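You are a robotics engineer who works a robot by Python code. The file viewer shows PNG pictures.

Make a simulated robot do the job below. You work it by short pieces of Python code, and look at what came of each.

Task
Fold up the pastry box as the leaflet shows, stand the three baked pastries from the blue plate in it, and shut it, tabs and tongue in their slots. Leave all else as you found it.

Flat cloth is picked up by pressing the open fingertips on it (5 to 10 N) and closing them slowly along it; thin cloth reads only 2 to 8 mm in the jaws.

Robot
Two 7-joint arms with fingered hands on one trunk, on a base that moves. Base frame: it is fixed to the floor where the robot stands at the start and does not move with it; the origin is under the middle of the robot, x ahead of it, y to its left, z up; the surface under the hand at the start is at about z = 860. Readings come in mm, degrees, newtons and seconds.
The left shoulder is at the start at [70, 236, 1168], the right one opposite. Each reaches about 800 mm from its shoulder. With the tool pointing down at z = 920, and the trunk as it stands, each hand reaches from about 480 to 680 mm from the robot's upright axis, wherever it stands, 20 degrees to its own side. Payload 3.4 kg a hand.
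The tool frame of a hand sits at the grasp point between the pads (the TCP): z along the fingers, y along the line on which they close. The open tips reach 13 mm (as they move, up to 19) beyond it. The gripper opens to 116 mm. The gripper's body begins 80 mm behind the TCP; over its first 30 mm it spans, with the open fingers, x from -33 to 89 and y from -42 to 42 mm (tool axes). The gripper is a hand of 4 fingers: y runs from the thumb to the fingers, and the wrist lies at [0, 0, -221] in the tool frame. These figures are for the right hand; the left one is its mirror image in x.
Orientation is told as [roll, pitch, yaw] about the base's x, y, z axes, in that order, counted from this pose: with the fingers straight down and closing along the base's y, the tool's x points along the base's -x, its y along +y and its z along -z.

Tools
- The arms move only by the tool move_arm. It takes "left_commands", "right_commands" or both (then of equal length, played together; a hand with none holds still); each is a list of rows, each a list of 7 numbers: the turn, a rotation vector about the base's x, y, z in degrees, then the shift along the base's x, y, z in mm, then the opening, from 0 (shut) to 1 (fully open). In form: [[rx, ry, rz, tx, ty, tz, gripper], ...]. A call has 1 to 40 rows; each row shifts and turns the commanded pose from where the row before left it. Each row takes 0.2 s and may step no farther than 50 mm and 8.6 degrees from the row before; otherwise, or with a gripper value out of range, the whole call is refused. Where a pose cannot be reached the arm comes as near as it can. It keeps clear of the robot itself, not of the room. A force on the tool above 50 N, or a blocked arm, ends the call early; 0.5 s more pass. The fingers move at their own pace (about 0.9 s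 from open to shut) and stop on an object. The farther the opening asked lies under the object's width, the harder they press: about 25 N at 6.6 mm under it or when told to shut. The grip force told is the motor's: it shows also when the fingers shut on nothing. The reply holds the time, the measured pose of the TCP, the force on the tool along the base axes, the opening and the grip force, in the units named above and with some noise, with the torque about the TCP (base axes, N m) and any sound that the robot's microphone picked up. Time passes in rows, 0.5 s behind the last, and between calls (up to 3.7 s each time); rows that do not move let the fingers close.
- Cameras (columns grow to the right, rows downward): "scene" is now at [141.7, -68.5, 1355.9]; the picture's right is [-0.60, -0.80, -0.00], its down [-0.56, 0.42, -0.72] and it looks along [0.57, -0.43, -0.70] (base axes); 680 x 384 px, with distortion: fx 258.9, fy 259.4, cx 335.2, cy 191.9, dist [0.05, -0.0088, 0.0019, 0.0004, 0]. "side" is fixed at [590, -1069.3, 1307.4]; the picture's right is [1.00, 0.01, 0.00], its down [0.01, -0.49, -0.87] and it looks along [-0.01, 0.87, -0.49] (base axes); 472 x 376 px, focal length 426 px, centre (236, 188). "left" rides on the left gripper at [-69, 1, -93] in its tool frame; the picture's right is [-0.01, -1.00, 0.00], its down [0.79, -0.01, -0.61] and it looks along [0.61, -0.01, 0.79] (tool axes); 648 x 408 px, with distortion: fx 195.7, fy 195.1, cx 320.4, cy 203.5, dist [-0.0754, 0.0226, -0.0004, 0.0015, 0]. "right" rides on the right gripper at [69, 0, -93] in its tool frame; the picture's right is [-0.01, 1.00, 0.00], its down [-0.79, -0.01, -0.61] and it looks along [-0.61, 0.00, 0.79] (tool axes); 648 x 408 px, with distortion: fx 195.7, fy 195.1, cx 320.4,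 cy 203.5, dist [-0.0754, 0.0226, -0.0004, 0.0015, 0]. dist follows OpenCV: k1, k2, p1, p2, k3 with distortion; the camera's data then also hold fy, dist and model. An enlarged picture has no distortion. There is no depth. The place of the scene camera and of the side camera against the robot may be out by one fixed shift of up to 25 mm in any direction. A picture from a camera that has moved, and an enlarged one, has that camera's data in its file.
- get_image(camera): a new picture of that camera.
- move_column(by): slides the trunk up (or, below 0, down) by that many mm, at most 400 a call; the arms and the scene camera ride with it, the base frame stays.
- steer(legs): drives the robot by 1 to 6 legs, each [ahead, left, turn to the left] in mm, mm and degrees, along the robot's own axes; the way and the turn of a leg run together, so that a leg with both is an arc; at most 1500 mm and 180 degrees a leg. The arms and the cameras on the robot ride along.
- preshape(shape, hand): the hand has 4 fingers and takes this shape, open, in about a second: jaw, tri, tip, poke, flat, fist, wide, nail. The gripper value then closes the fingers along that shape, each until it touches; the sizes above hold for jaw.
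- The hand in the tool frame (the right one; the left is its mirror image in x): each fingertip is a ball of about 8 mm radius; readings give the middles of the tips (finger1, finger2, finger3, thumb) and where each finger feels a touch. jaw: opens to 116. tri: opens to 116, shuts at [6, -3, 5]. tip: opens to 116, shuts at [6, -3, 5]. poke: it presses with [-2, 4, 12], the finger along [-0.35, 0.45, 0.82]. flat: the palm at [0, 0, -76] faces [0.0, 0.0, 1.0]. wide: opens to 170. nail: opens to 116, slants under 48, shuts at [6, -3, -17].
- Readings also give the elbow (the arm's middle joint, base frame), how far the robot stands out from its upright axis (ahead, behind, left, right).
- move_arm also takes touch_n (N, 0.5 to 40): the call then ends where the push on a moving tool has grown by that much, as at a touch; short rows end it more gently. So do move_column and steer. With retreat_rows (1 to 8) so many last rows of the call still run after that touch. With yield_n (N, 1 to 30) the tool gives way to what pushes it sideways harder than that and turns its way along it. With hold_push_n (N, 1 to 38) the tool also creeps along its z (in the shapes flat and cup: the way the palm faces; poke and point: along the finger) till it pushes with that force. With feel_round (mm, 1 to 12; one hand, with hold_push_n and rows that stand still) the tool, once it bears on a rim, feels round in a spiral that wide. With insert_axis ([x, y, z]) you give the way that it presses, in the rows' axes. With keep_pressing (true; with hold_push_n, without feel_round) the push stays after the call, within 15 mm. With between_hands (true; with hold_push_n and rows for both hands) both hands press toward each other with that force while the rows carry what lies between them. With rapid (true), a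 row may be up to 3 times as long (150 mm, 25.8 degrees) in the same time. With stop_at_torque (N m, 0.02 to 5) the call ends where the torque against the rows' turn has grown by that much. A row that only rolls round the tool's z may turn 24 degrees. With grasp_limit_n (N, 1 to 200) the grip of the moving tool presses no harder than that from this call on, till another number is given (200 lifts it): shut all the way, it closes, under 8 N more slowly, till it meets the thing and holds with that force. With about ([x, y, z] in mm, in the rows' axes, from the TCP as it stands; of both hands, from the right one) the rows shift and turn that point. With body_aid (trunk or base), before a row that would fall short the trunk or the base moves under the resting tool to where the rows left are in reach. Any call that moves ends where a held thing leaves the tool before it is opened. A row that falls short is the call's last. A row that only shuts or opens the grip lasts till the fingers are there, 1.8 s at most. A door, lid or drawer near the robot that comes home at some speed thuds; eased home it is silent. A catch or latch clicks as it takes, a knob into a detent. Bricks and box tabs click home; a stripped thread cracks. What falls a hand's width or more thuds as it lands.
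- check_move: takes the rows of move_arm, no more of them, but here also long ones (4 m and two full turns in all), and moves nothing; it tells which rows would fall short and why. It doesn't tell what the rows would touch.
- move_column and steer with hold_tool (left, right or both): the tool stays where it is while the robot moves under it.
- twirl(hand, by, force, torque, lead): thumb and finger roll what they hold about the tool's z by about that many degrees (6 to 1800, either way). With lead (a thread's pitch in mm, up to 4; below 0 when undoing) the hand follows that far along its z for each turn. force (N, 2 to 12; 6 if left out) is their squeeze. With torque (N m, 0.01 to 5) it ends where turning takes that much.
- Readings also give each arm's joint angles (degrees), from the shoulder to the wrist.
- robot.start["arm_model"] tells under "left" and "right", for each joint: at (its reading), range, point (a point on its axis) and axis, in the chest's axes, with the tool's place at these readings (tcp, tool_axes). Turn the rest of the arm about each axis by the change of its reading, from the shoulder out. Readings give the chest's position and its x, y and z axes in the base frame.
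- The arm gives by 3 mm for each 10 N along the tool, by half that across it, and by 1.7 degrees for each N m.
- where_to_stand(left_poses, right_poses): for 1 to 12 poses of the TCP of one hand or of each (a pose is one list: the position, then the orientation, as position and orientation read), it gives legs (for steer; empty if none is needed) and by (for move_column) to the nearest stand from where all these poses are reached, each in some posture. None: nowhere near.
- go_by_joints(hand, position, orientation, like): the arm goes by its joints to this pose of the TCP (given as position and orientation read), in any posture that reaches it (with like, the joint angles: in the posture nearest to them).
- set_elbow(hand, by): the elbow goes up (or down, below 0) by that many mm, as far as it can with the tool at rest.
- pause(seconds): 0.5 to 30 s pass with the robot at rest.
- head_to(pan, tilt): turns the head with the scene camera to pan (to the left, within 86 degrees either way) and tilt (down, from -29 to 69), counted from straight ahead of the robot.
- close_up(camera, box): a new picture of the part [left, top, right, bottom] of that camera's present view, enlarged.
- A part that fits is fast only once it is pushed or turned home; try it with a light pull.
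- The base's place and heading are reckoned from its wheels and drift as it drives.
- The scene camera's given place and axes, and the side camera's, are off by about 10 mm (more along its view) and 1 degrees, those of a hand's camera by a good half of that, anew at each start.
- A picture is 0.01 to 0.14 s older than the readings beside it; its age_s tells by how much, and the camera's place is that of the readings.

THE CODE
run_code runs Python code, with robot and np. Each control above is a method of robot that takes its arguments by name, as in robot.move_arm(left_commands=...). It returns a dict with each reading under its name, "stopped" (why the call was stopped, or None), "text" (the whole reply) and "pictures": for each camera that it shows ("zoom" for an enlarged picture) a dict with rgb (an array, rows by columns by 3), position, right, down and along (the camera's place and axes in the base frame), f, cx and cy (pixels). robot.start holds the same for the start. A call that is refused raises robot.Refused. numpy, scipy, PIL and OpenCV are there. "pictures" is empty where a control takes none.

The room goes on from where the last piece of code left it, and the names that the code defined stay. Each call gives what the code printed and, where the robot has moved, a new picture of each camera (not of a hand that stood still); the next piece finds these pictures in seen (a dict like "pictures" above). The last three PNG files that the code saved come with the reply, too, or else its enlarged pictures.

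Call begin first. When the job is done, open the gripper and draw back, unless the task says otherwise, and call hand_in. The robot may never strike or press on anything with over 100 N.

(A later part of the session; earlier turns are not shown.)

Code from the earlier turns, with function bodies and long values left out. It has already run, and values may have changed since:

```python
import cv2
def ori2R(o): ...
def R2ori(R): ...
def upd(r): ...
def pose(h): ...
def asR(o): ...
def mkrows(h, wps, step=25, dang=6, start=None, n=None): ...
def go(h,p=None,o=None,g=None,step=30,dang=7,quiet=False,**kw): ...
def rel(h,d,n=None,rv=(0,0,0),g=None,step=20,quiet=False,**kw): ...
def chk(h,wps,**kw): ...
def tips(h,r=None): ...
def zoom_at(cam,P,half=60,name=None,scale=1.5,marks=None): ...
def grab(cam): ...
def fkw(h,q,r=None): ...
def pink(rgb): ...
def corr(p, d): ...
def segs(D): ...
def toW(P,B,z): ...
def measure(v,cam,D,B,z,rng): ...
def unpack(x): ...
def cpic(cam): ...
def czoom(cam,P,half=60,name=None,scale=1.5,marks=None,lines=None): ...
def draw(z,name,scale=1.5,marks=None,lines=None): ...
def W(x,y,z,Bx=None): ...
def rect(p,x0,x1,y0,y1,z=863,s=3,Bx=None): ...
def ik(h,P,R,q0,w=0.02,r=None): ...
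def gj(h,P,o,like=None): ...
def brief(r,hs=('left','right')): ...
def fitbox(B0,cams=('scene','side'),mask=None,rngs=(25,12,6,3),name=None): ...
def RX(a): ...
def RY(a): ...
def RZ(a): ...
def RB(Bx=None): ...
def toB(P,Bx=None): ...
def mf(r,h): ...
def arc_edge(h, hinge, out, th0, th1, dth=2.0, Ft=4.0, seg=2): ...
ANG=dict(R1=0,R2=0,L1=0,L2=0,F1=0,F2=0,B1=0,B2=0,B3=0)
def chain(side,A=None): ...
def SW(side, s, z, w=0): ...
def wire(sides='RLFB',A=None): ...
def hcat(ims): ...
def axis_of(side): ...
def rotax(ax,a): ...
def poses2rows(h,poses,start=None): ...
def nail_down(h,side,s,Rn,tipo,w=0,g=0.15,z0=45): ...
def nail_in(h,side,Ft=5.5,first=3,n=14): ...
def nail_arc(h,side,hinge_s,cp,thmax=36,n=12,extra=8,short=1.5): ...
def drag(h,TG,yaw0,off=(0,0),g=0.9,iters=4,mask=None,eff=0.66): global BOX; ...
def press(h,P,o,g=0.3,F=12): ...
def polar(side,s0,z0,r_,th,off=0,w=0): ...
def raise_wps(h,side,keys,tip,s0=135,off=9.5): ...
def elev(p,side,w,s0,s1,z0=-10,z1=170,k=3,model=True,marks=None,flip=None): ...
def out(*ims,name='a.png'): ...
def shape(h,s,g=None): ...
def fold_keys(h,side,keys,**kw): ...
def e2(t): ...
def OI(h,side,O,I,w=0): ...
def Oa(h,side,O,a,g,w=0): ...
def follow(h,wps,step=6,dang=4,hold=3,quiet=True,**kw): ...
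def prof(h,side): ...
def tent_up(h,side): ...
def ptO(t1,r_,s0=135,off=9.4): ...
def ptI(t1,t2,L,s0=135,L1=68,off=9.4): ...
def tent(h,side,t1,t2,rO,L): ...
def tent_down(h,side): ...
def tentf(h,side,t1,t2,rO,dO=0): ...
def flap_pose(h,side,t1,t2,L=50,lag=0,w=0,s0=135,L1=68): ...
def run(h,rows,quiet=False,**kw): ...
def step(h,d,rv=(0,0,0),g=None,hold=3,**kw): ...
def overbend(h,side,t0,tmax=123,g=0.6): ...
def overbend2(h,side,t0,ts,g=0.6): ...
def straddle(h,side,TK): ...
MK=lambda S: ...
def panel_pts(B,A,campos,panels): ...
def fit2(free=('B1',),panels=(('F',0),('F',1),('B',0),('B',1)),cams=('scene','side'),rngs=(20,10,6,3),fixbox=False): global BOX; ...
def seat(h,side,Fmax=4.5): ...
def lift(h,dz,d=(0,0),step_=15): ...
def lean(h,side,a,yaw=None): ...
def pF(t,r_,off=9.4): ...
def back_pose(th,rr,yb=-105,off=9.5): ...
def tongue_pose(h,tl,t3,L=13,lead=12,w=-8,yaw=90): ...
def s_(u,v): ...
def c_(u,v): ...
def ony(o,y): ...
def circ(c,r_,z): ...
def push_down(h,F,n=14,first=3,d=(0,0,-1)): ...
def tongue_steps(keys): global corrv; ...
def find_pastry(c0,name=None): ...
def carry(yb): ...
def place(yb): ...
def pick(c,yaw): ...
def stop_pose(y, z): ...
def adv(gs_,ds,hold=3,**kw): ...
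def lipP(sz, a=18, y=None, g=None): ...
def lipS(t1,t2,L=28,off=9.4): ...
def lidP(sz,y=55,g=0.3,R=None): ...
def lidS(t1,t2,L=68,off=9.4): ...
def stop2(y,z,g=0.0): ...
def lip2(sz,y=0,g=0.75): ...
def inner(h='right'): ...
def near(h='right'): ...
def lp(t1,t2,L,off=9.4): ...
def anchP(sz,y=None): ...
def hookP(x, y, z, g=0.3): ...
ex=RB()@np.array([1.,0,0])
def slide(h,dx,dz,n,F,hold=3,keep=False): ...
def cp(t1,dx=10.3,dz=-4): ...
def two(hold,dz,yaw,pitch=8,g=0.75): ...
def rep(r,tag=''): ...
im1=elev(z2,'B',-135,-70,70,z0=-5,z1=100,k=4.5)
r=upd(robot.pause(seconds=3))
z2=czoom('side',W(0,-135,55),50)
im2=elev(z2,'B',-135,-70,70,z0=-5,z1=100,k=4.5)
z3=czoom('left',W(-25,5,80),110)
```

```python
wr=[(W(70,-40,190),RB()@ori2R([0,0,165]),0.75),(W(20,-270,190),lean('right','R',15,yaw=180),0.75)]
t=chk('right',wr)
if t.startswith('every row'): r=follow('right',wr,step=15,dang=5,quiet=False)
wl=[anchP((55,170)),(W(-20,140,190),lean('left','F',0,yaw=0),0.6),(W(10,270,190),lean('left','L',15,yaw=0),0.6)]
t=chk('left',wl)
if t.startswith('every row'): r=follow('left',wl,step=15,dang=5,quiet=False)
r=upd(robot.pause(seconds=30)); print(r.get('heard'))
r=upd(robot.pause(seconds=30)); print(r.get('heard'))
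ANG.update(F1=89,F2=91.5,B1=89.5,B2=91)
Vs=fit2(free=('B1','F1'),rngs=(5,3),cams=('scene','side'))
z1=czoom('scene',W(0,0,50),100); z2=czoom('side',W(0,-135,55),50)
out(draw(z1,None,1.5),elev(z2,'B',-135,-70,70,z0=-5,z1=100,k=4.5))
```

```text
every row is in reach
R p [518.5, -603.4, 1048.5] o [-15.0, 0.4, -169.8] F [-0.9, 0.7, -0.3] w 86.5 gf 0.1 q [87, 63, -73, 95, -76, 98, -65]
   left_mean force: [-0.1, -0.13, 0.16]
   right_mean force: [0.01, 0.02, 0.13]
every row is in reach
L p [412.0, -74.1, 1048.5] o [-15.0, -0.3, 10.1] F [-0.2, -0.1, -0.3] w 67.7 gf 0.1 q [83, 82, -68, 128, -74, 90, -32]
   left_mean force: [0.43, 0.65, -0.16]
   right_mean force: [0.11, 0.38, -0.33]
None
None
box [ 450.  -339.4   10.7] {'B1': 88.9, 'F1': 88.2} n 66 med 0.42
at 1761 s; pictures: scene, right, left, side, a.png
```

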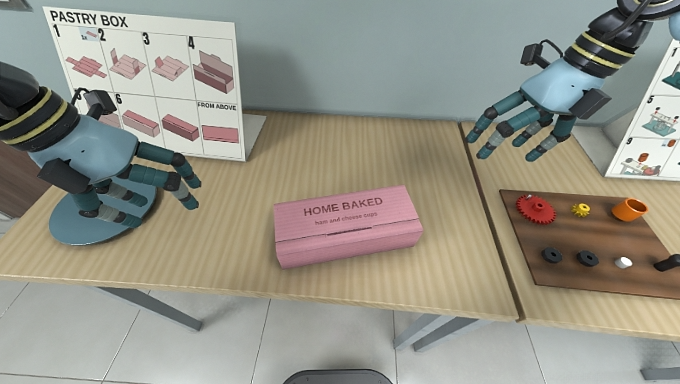

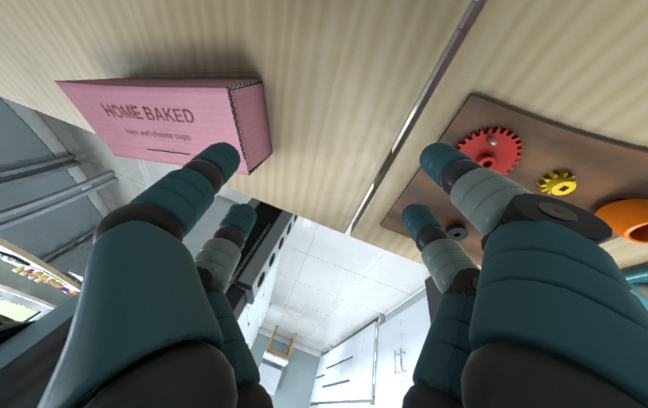

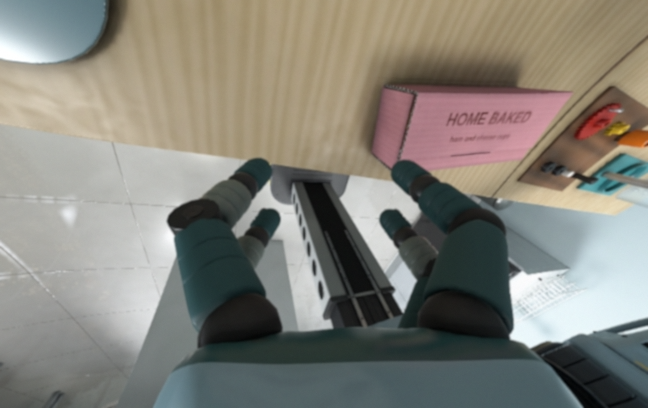

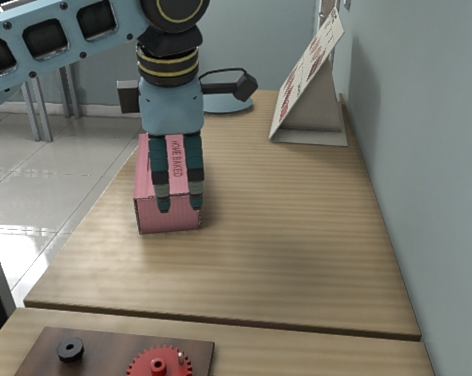

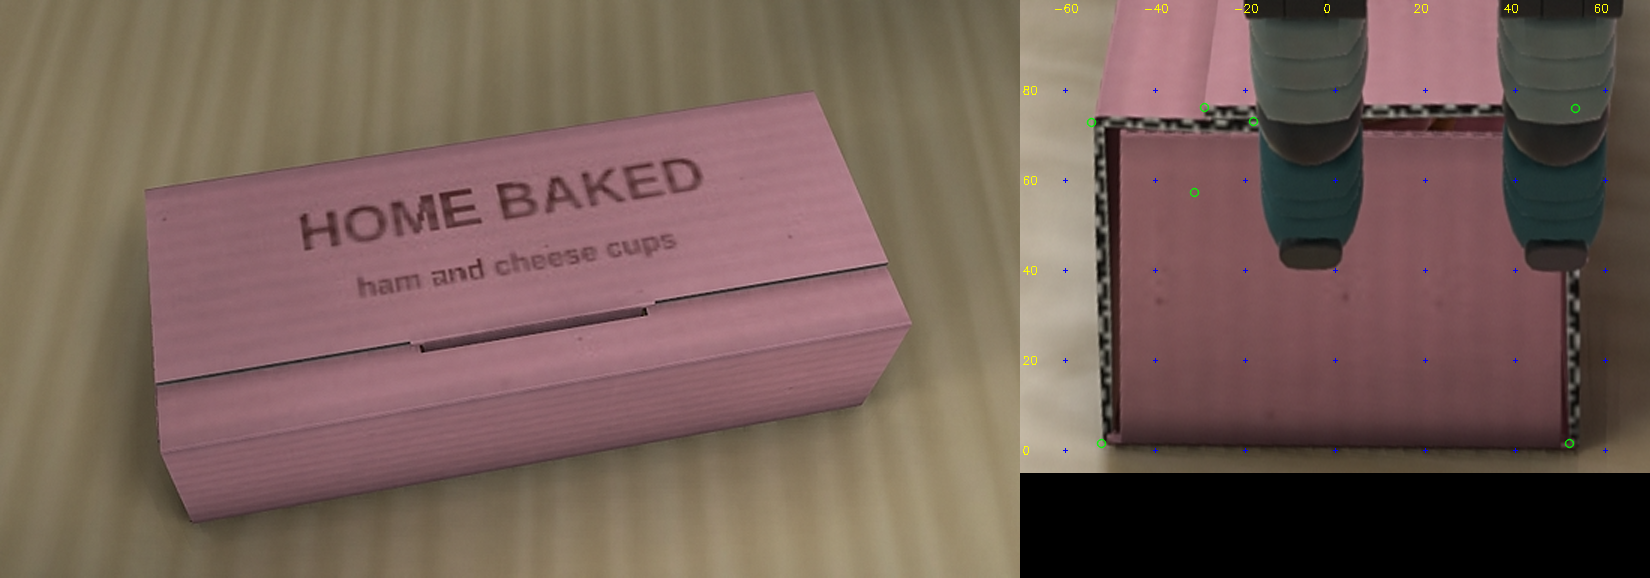

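```python
ANG.update(F1=89,F2=91.5,B1=89.5,B2=91,R1=89,L1=89,R2=148,L2=148)
def endw(sd):
    P,T=chain(sd); return [np.array([SW(sd,*P[0],49),SW(sd,*P[1],49),SW(sd,*P[1],-49),SW(sd,*P[0],-49),SW(sd,*P[0],49)])]
zl=czoom('left',W(0,135,40),60); zr=czoom('right',W(0,-135,40),60)
out(draw(zl,None,1.2,lines=endw('L')),draw(zr,None,1.2,lines=endw('R')),name='b.png')
wr=[(W(-10,-280,260),lean('right','R',15,yaw=180),1.0)]
t=chk('right',wr)
if t.startswith('every row'): r=follow('right',wr,step=15,dang=5,quiet=False)
r=run('left',[[0,0,0,0,0,5,1.0]]*6)
s0=robot.start['pictures']['side']['rgb']; s1=robot.get_image(camera='side')['pictures']['side']['rgb']
out(cv2.resize(np.ascontiguousarray(s0),None,fx=1.7,fy=1.7,interpolation=cv2.INTER_CUBIC),cv2.resize(np.ascontiguousarray(s1),None,fx=1.7,fy=1.7,interpolation=cv2.INTER_CUBIC))
```

```text
every row is in reach
R p [493.4, -617.6, 1120.6] o [-15.1, -0.1, -169.2] F [0.4, 0.3, 0.3] w 115.5 gf 0.2 q [93, 64, -68, 95, -71, 108, -63]
   left_mean force: [0.24, 0.13, -0.1]
   right_mean force: [-0.26, -0.18, -0.05]
L p [413.6, -72.7, 1079.3] o [-14.9, -0.3, 10.1] F [0.5, -0.1, 0.0] w 115.7 gf 0.0 q [86, 80, -65, 126, -70, 95, -31]
at 1765 s; pictures: scene, right, left, side, b.png, a.png
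```

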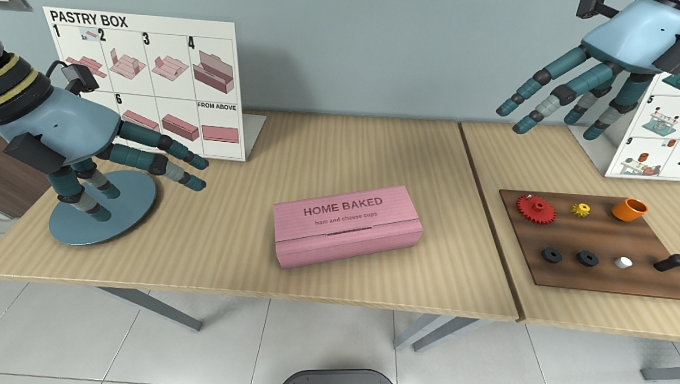

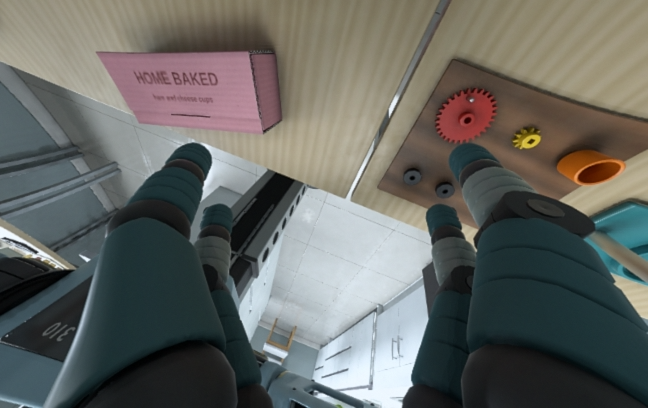

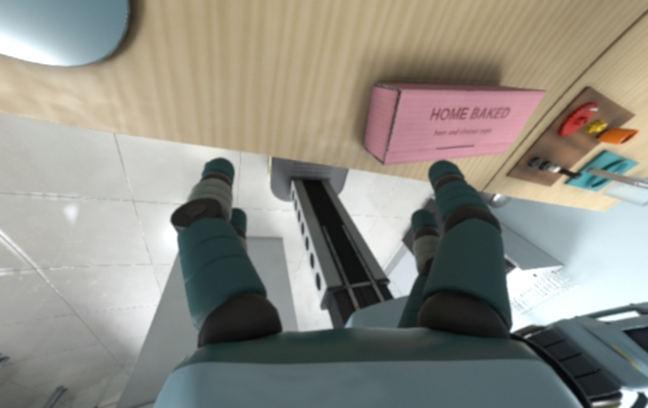

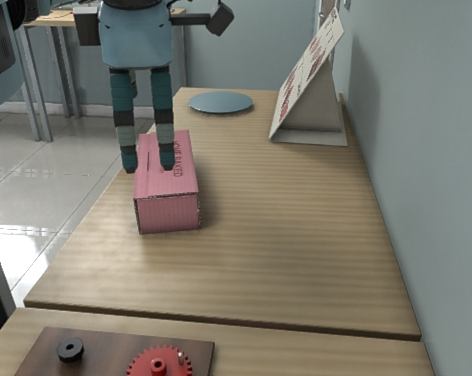

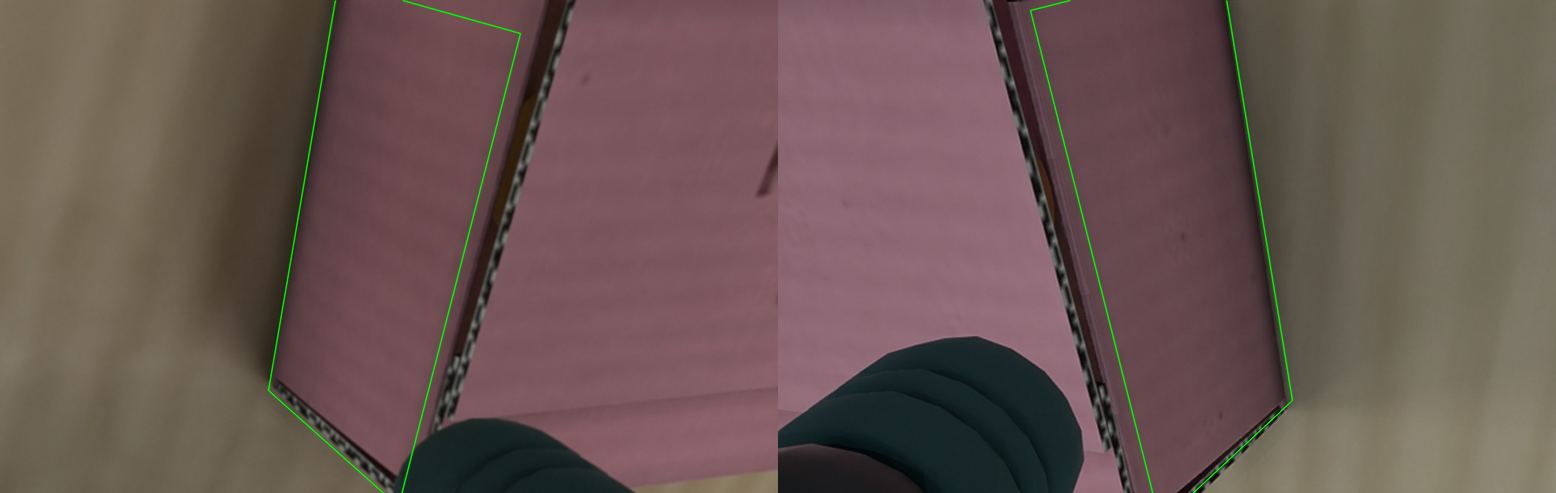

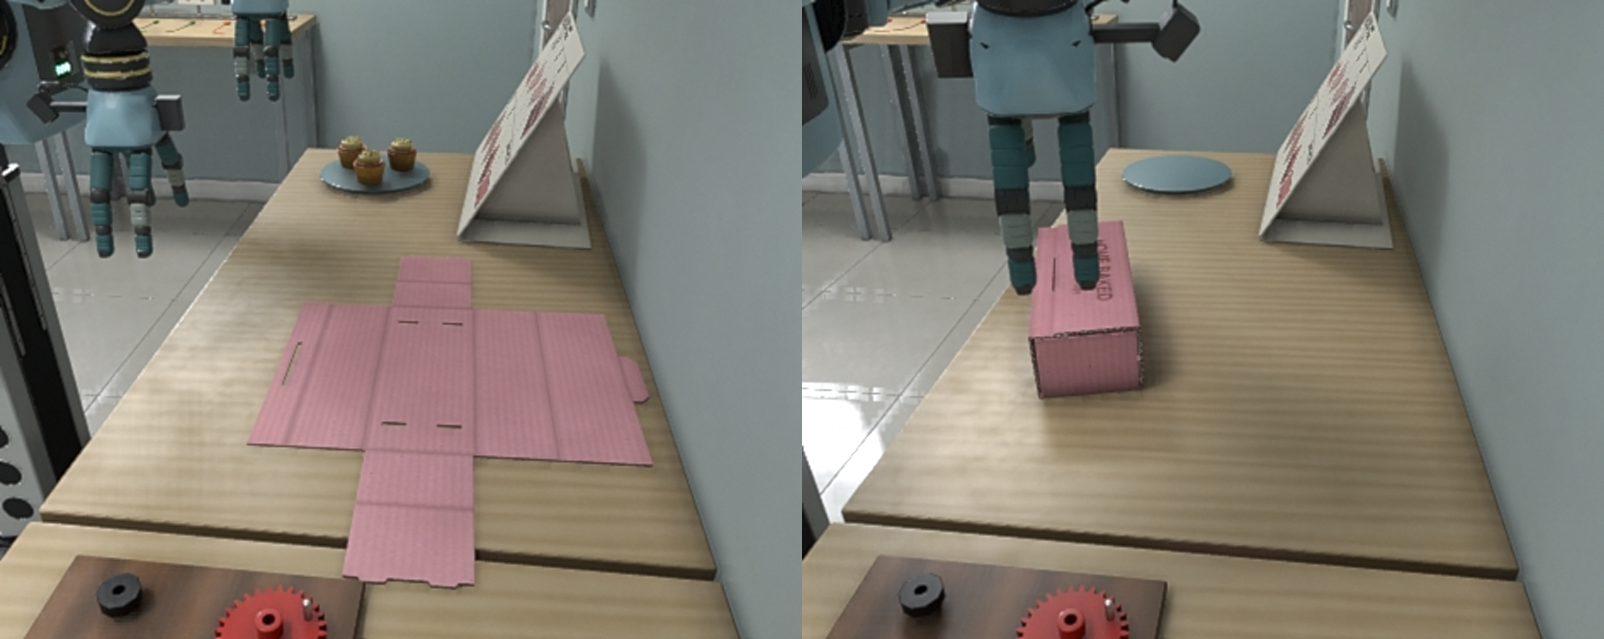

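```python
r=upd(robot.pause(seconds=30)); print(r.get('heard'), r['left_grip_width'], r['right_grip_width'], r.get('left_touch'), r.get('right_touch'))
z1=czoom('scene',W(-20,0,70),60); z2=czoom('side',W(0,-135,45),45)
out(draw(z1,None,1.2),elev(z2,'B',-135,-70,70,z0=-5,z1=100,k=4.4,model=False))
```

```text
None 115.7 115.5 None None
at 1795 s; pictures: scene, side, a.png
```

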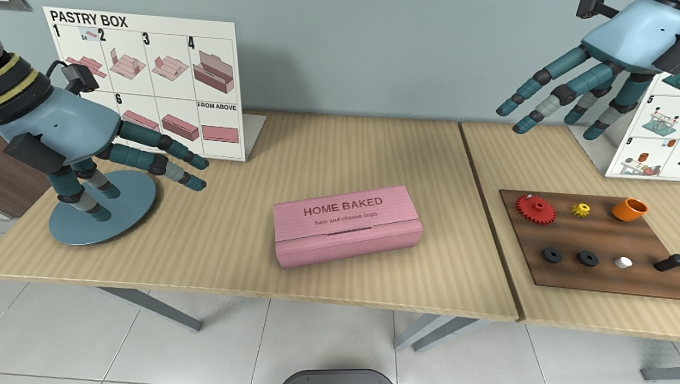

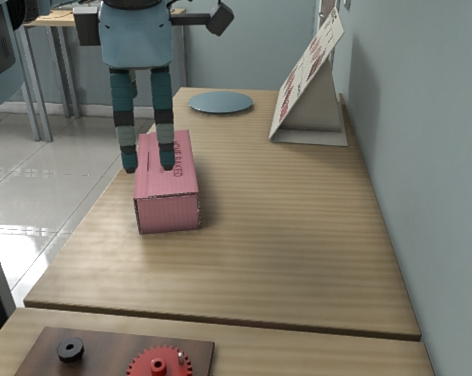

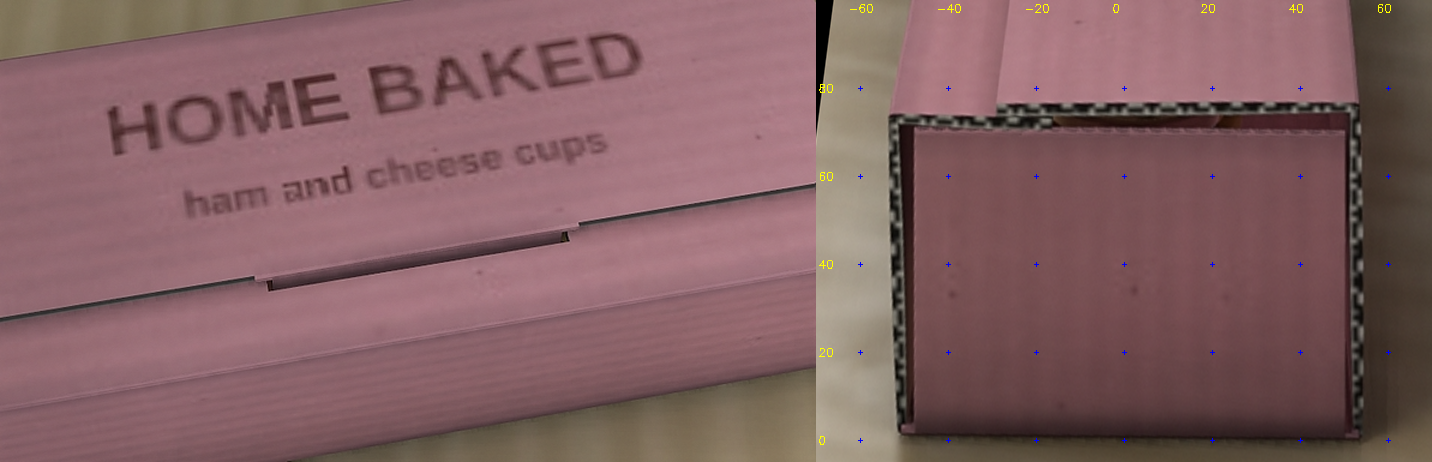

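Request:
hand_in()

```text
Handed in.
```

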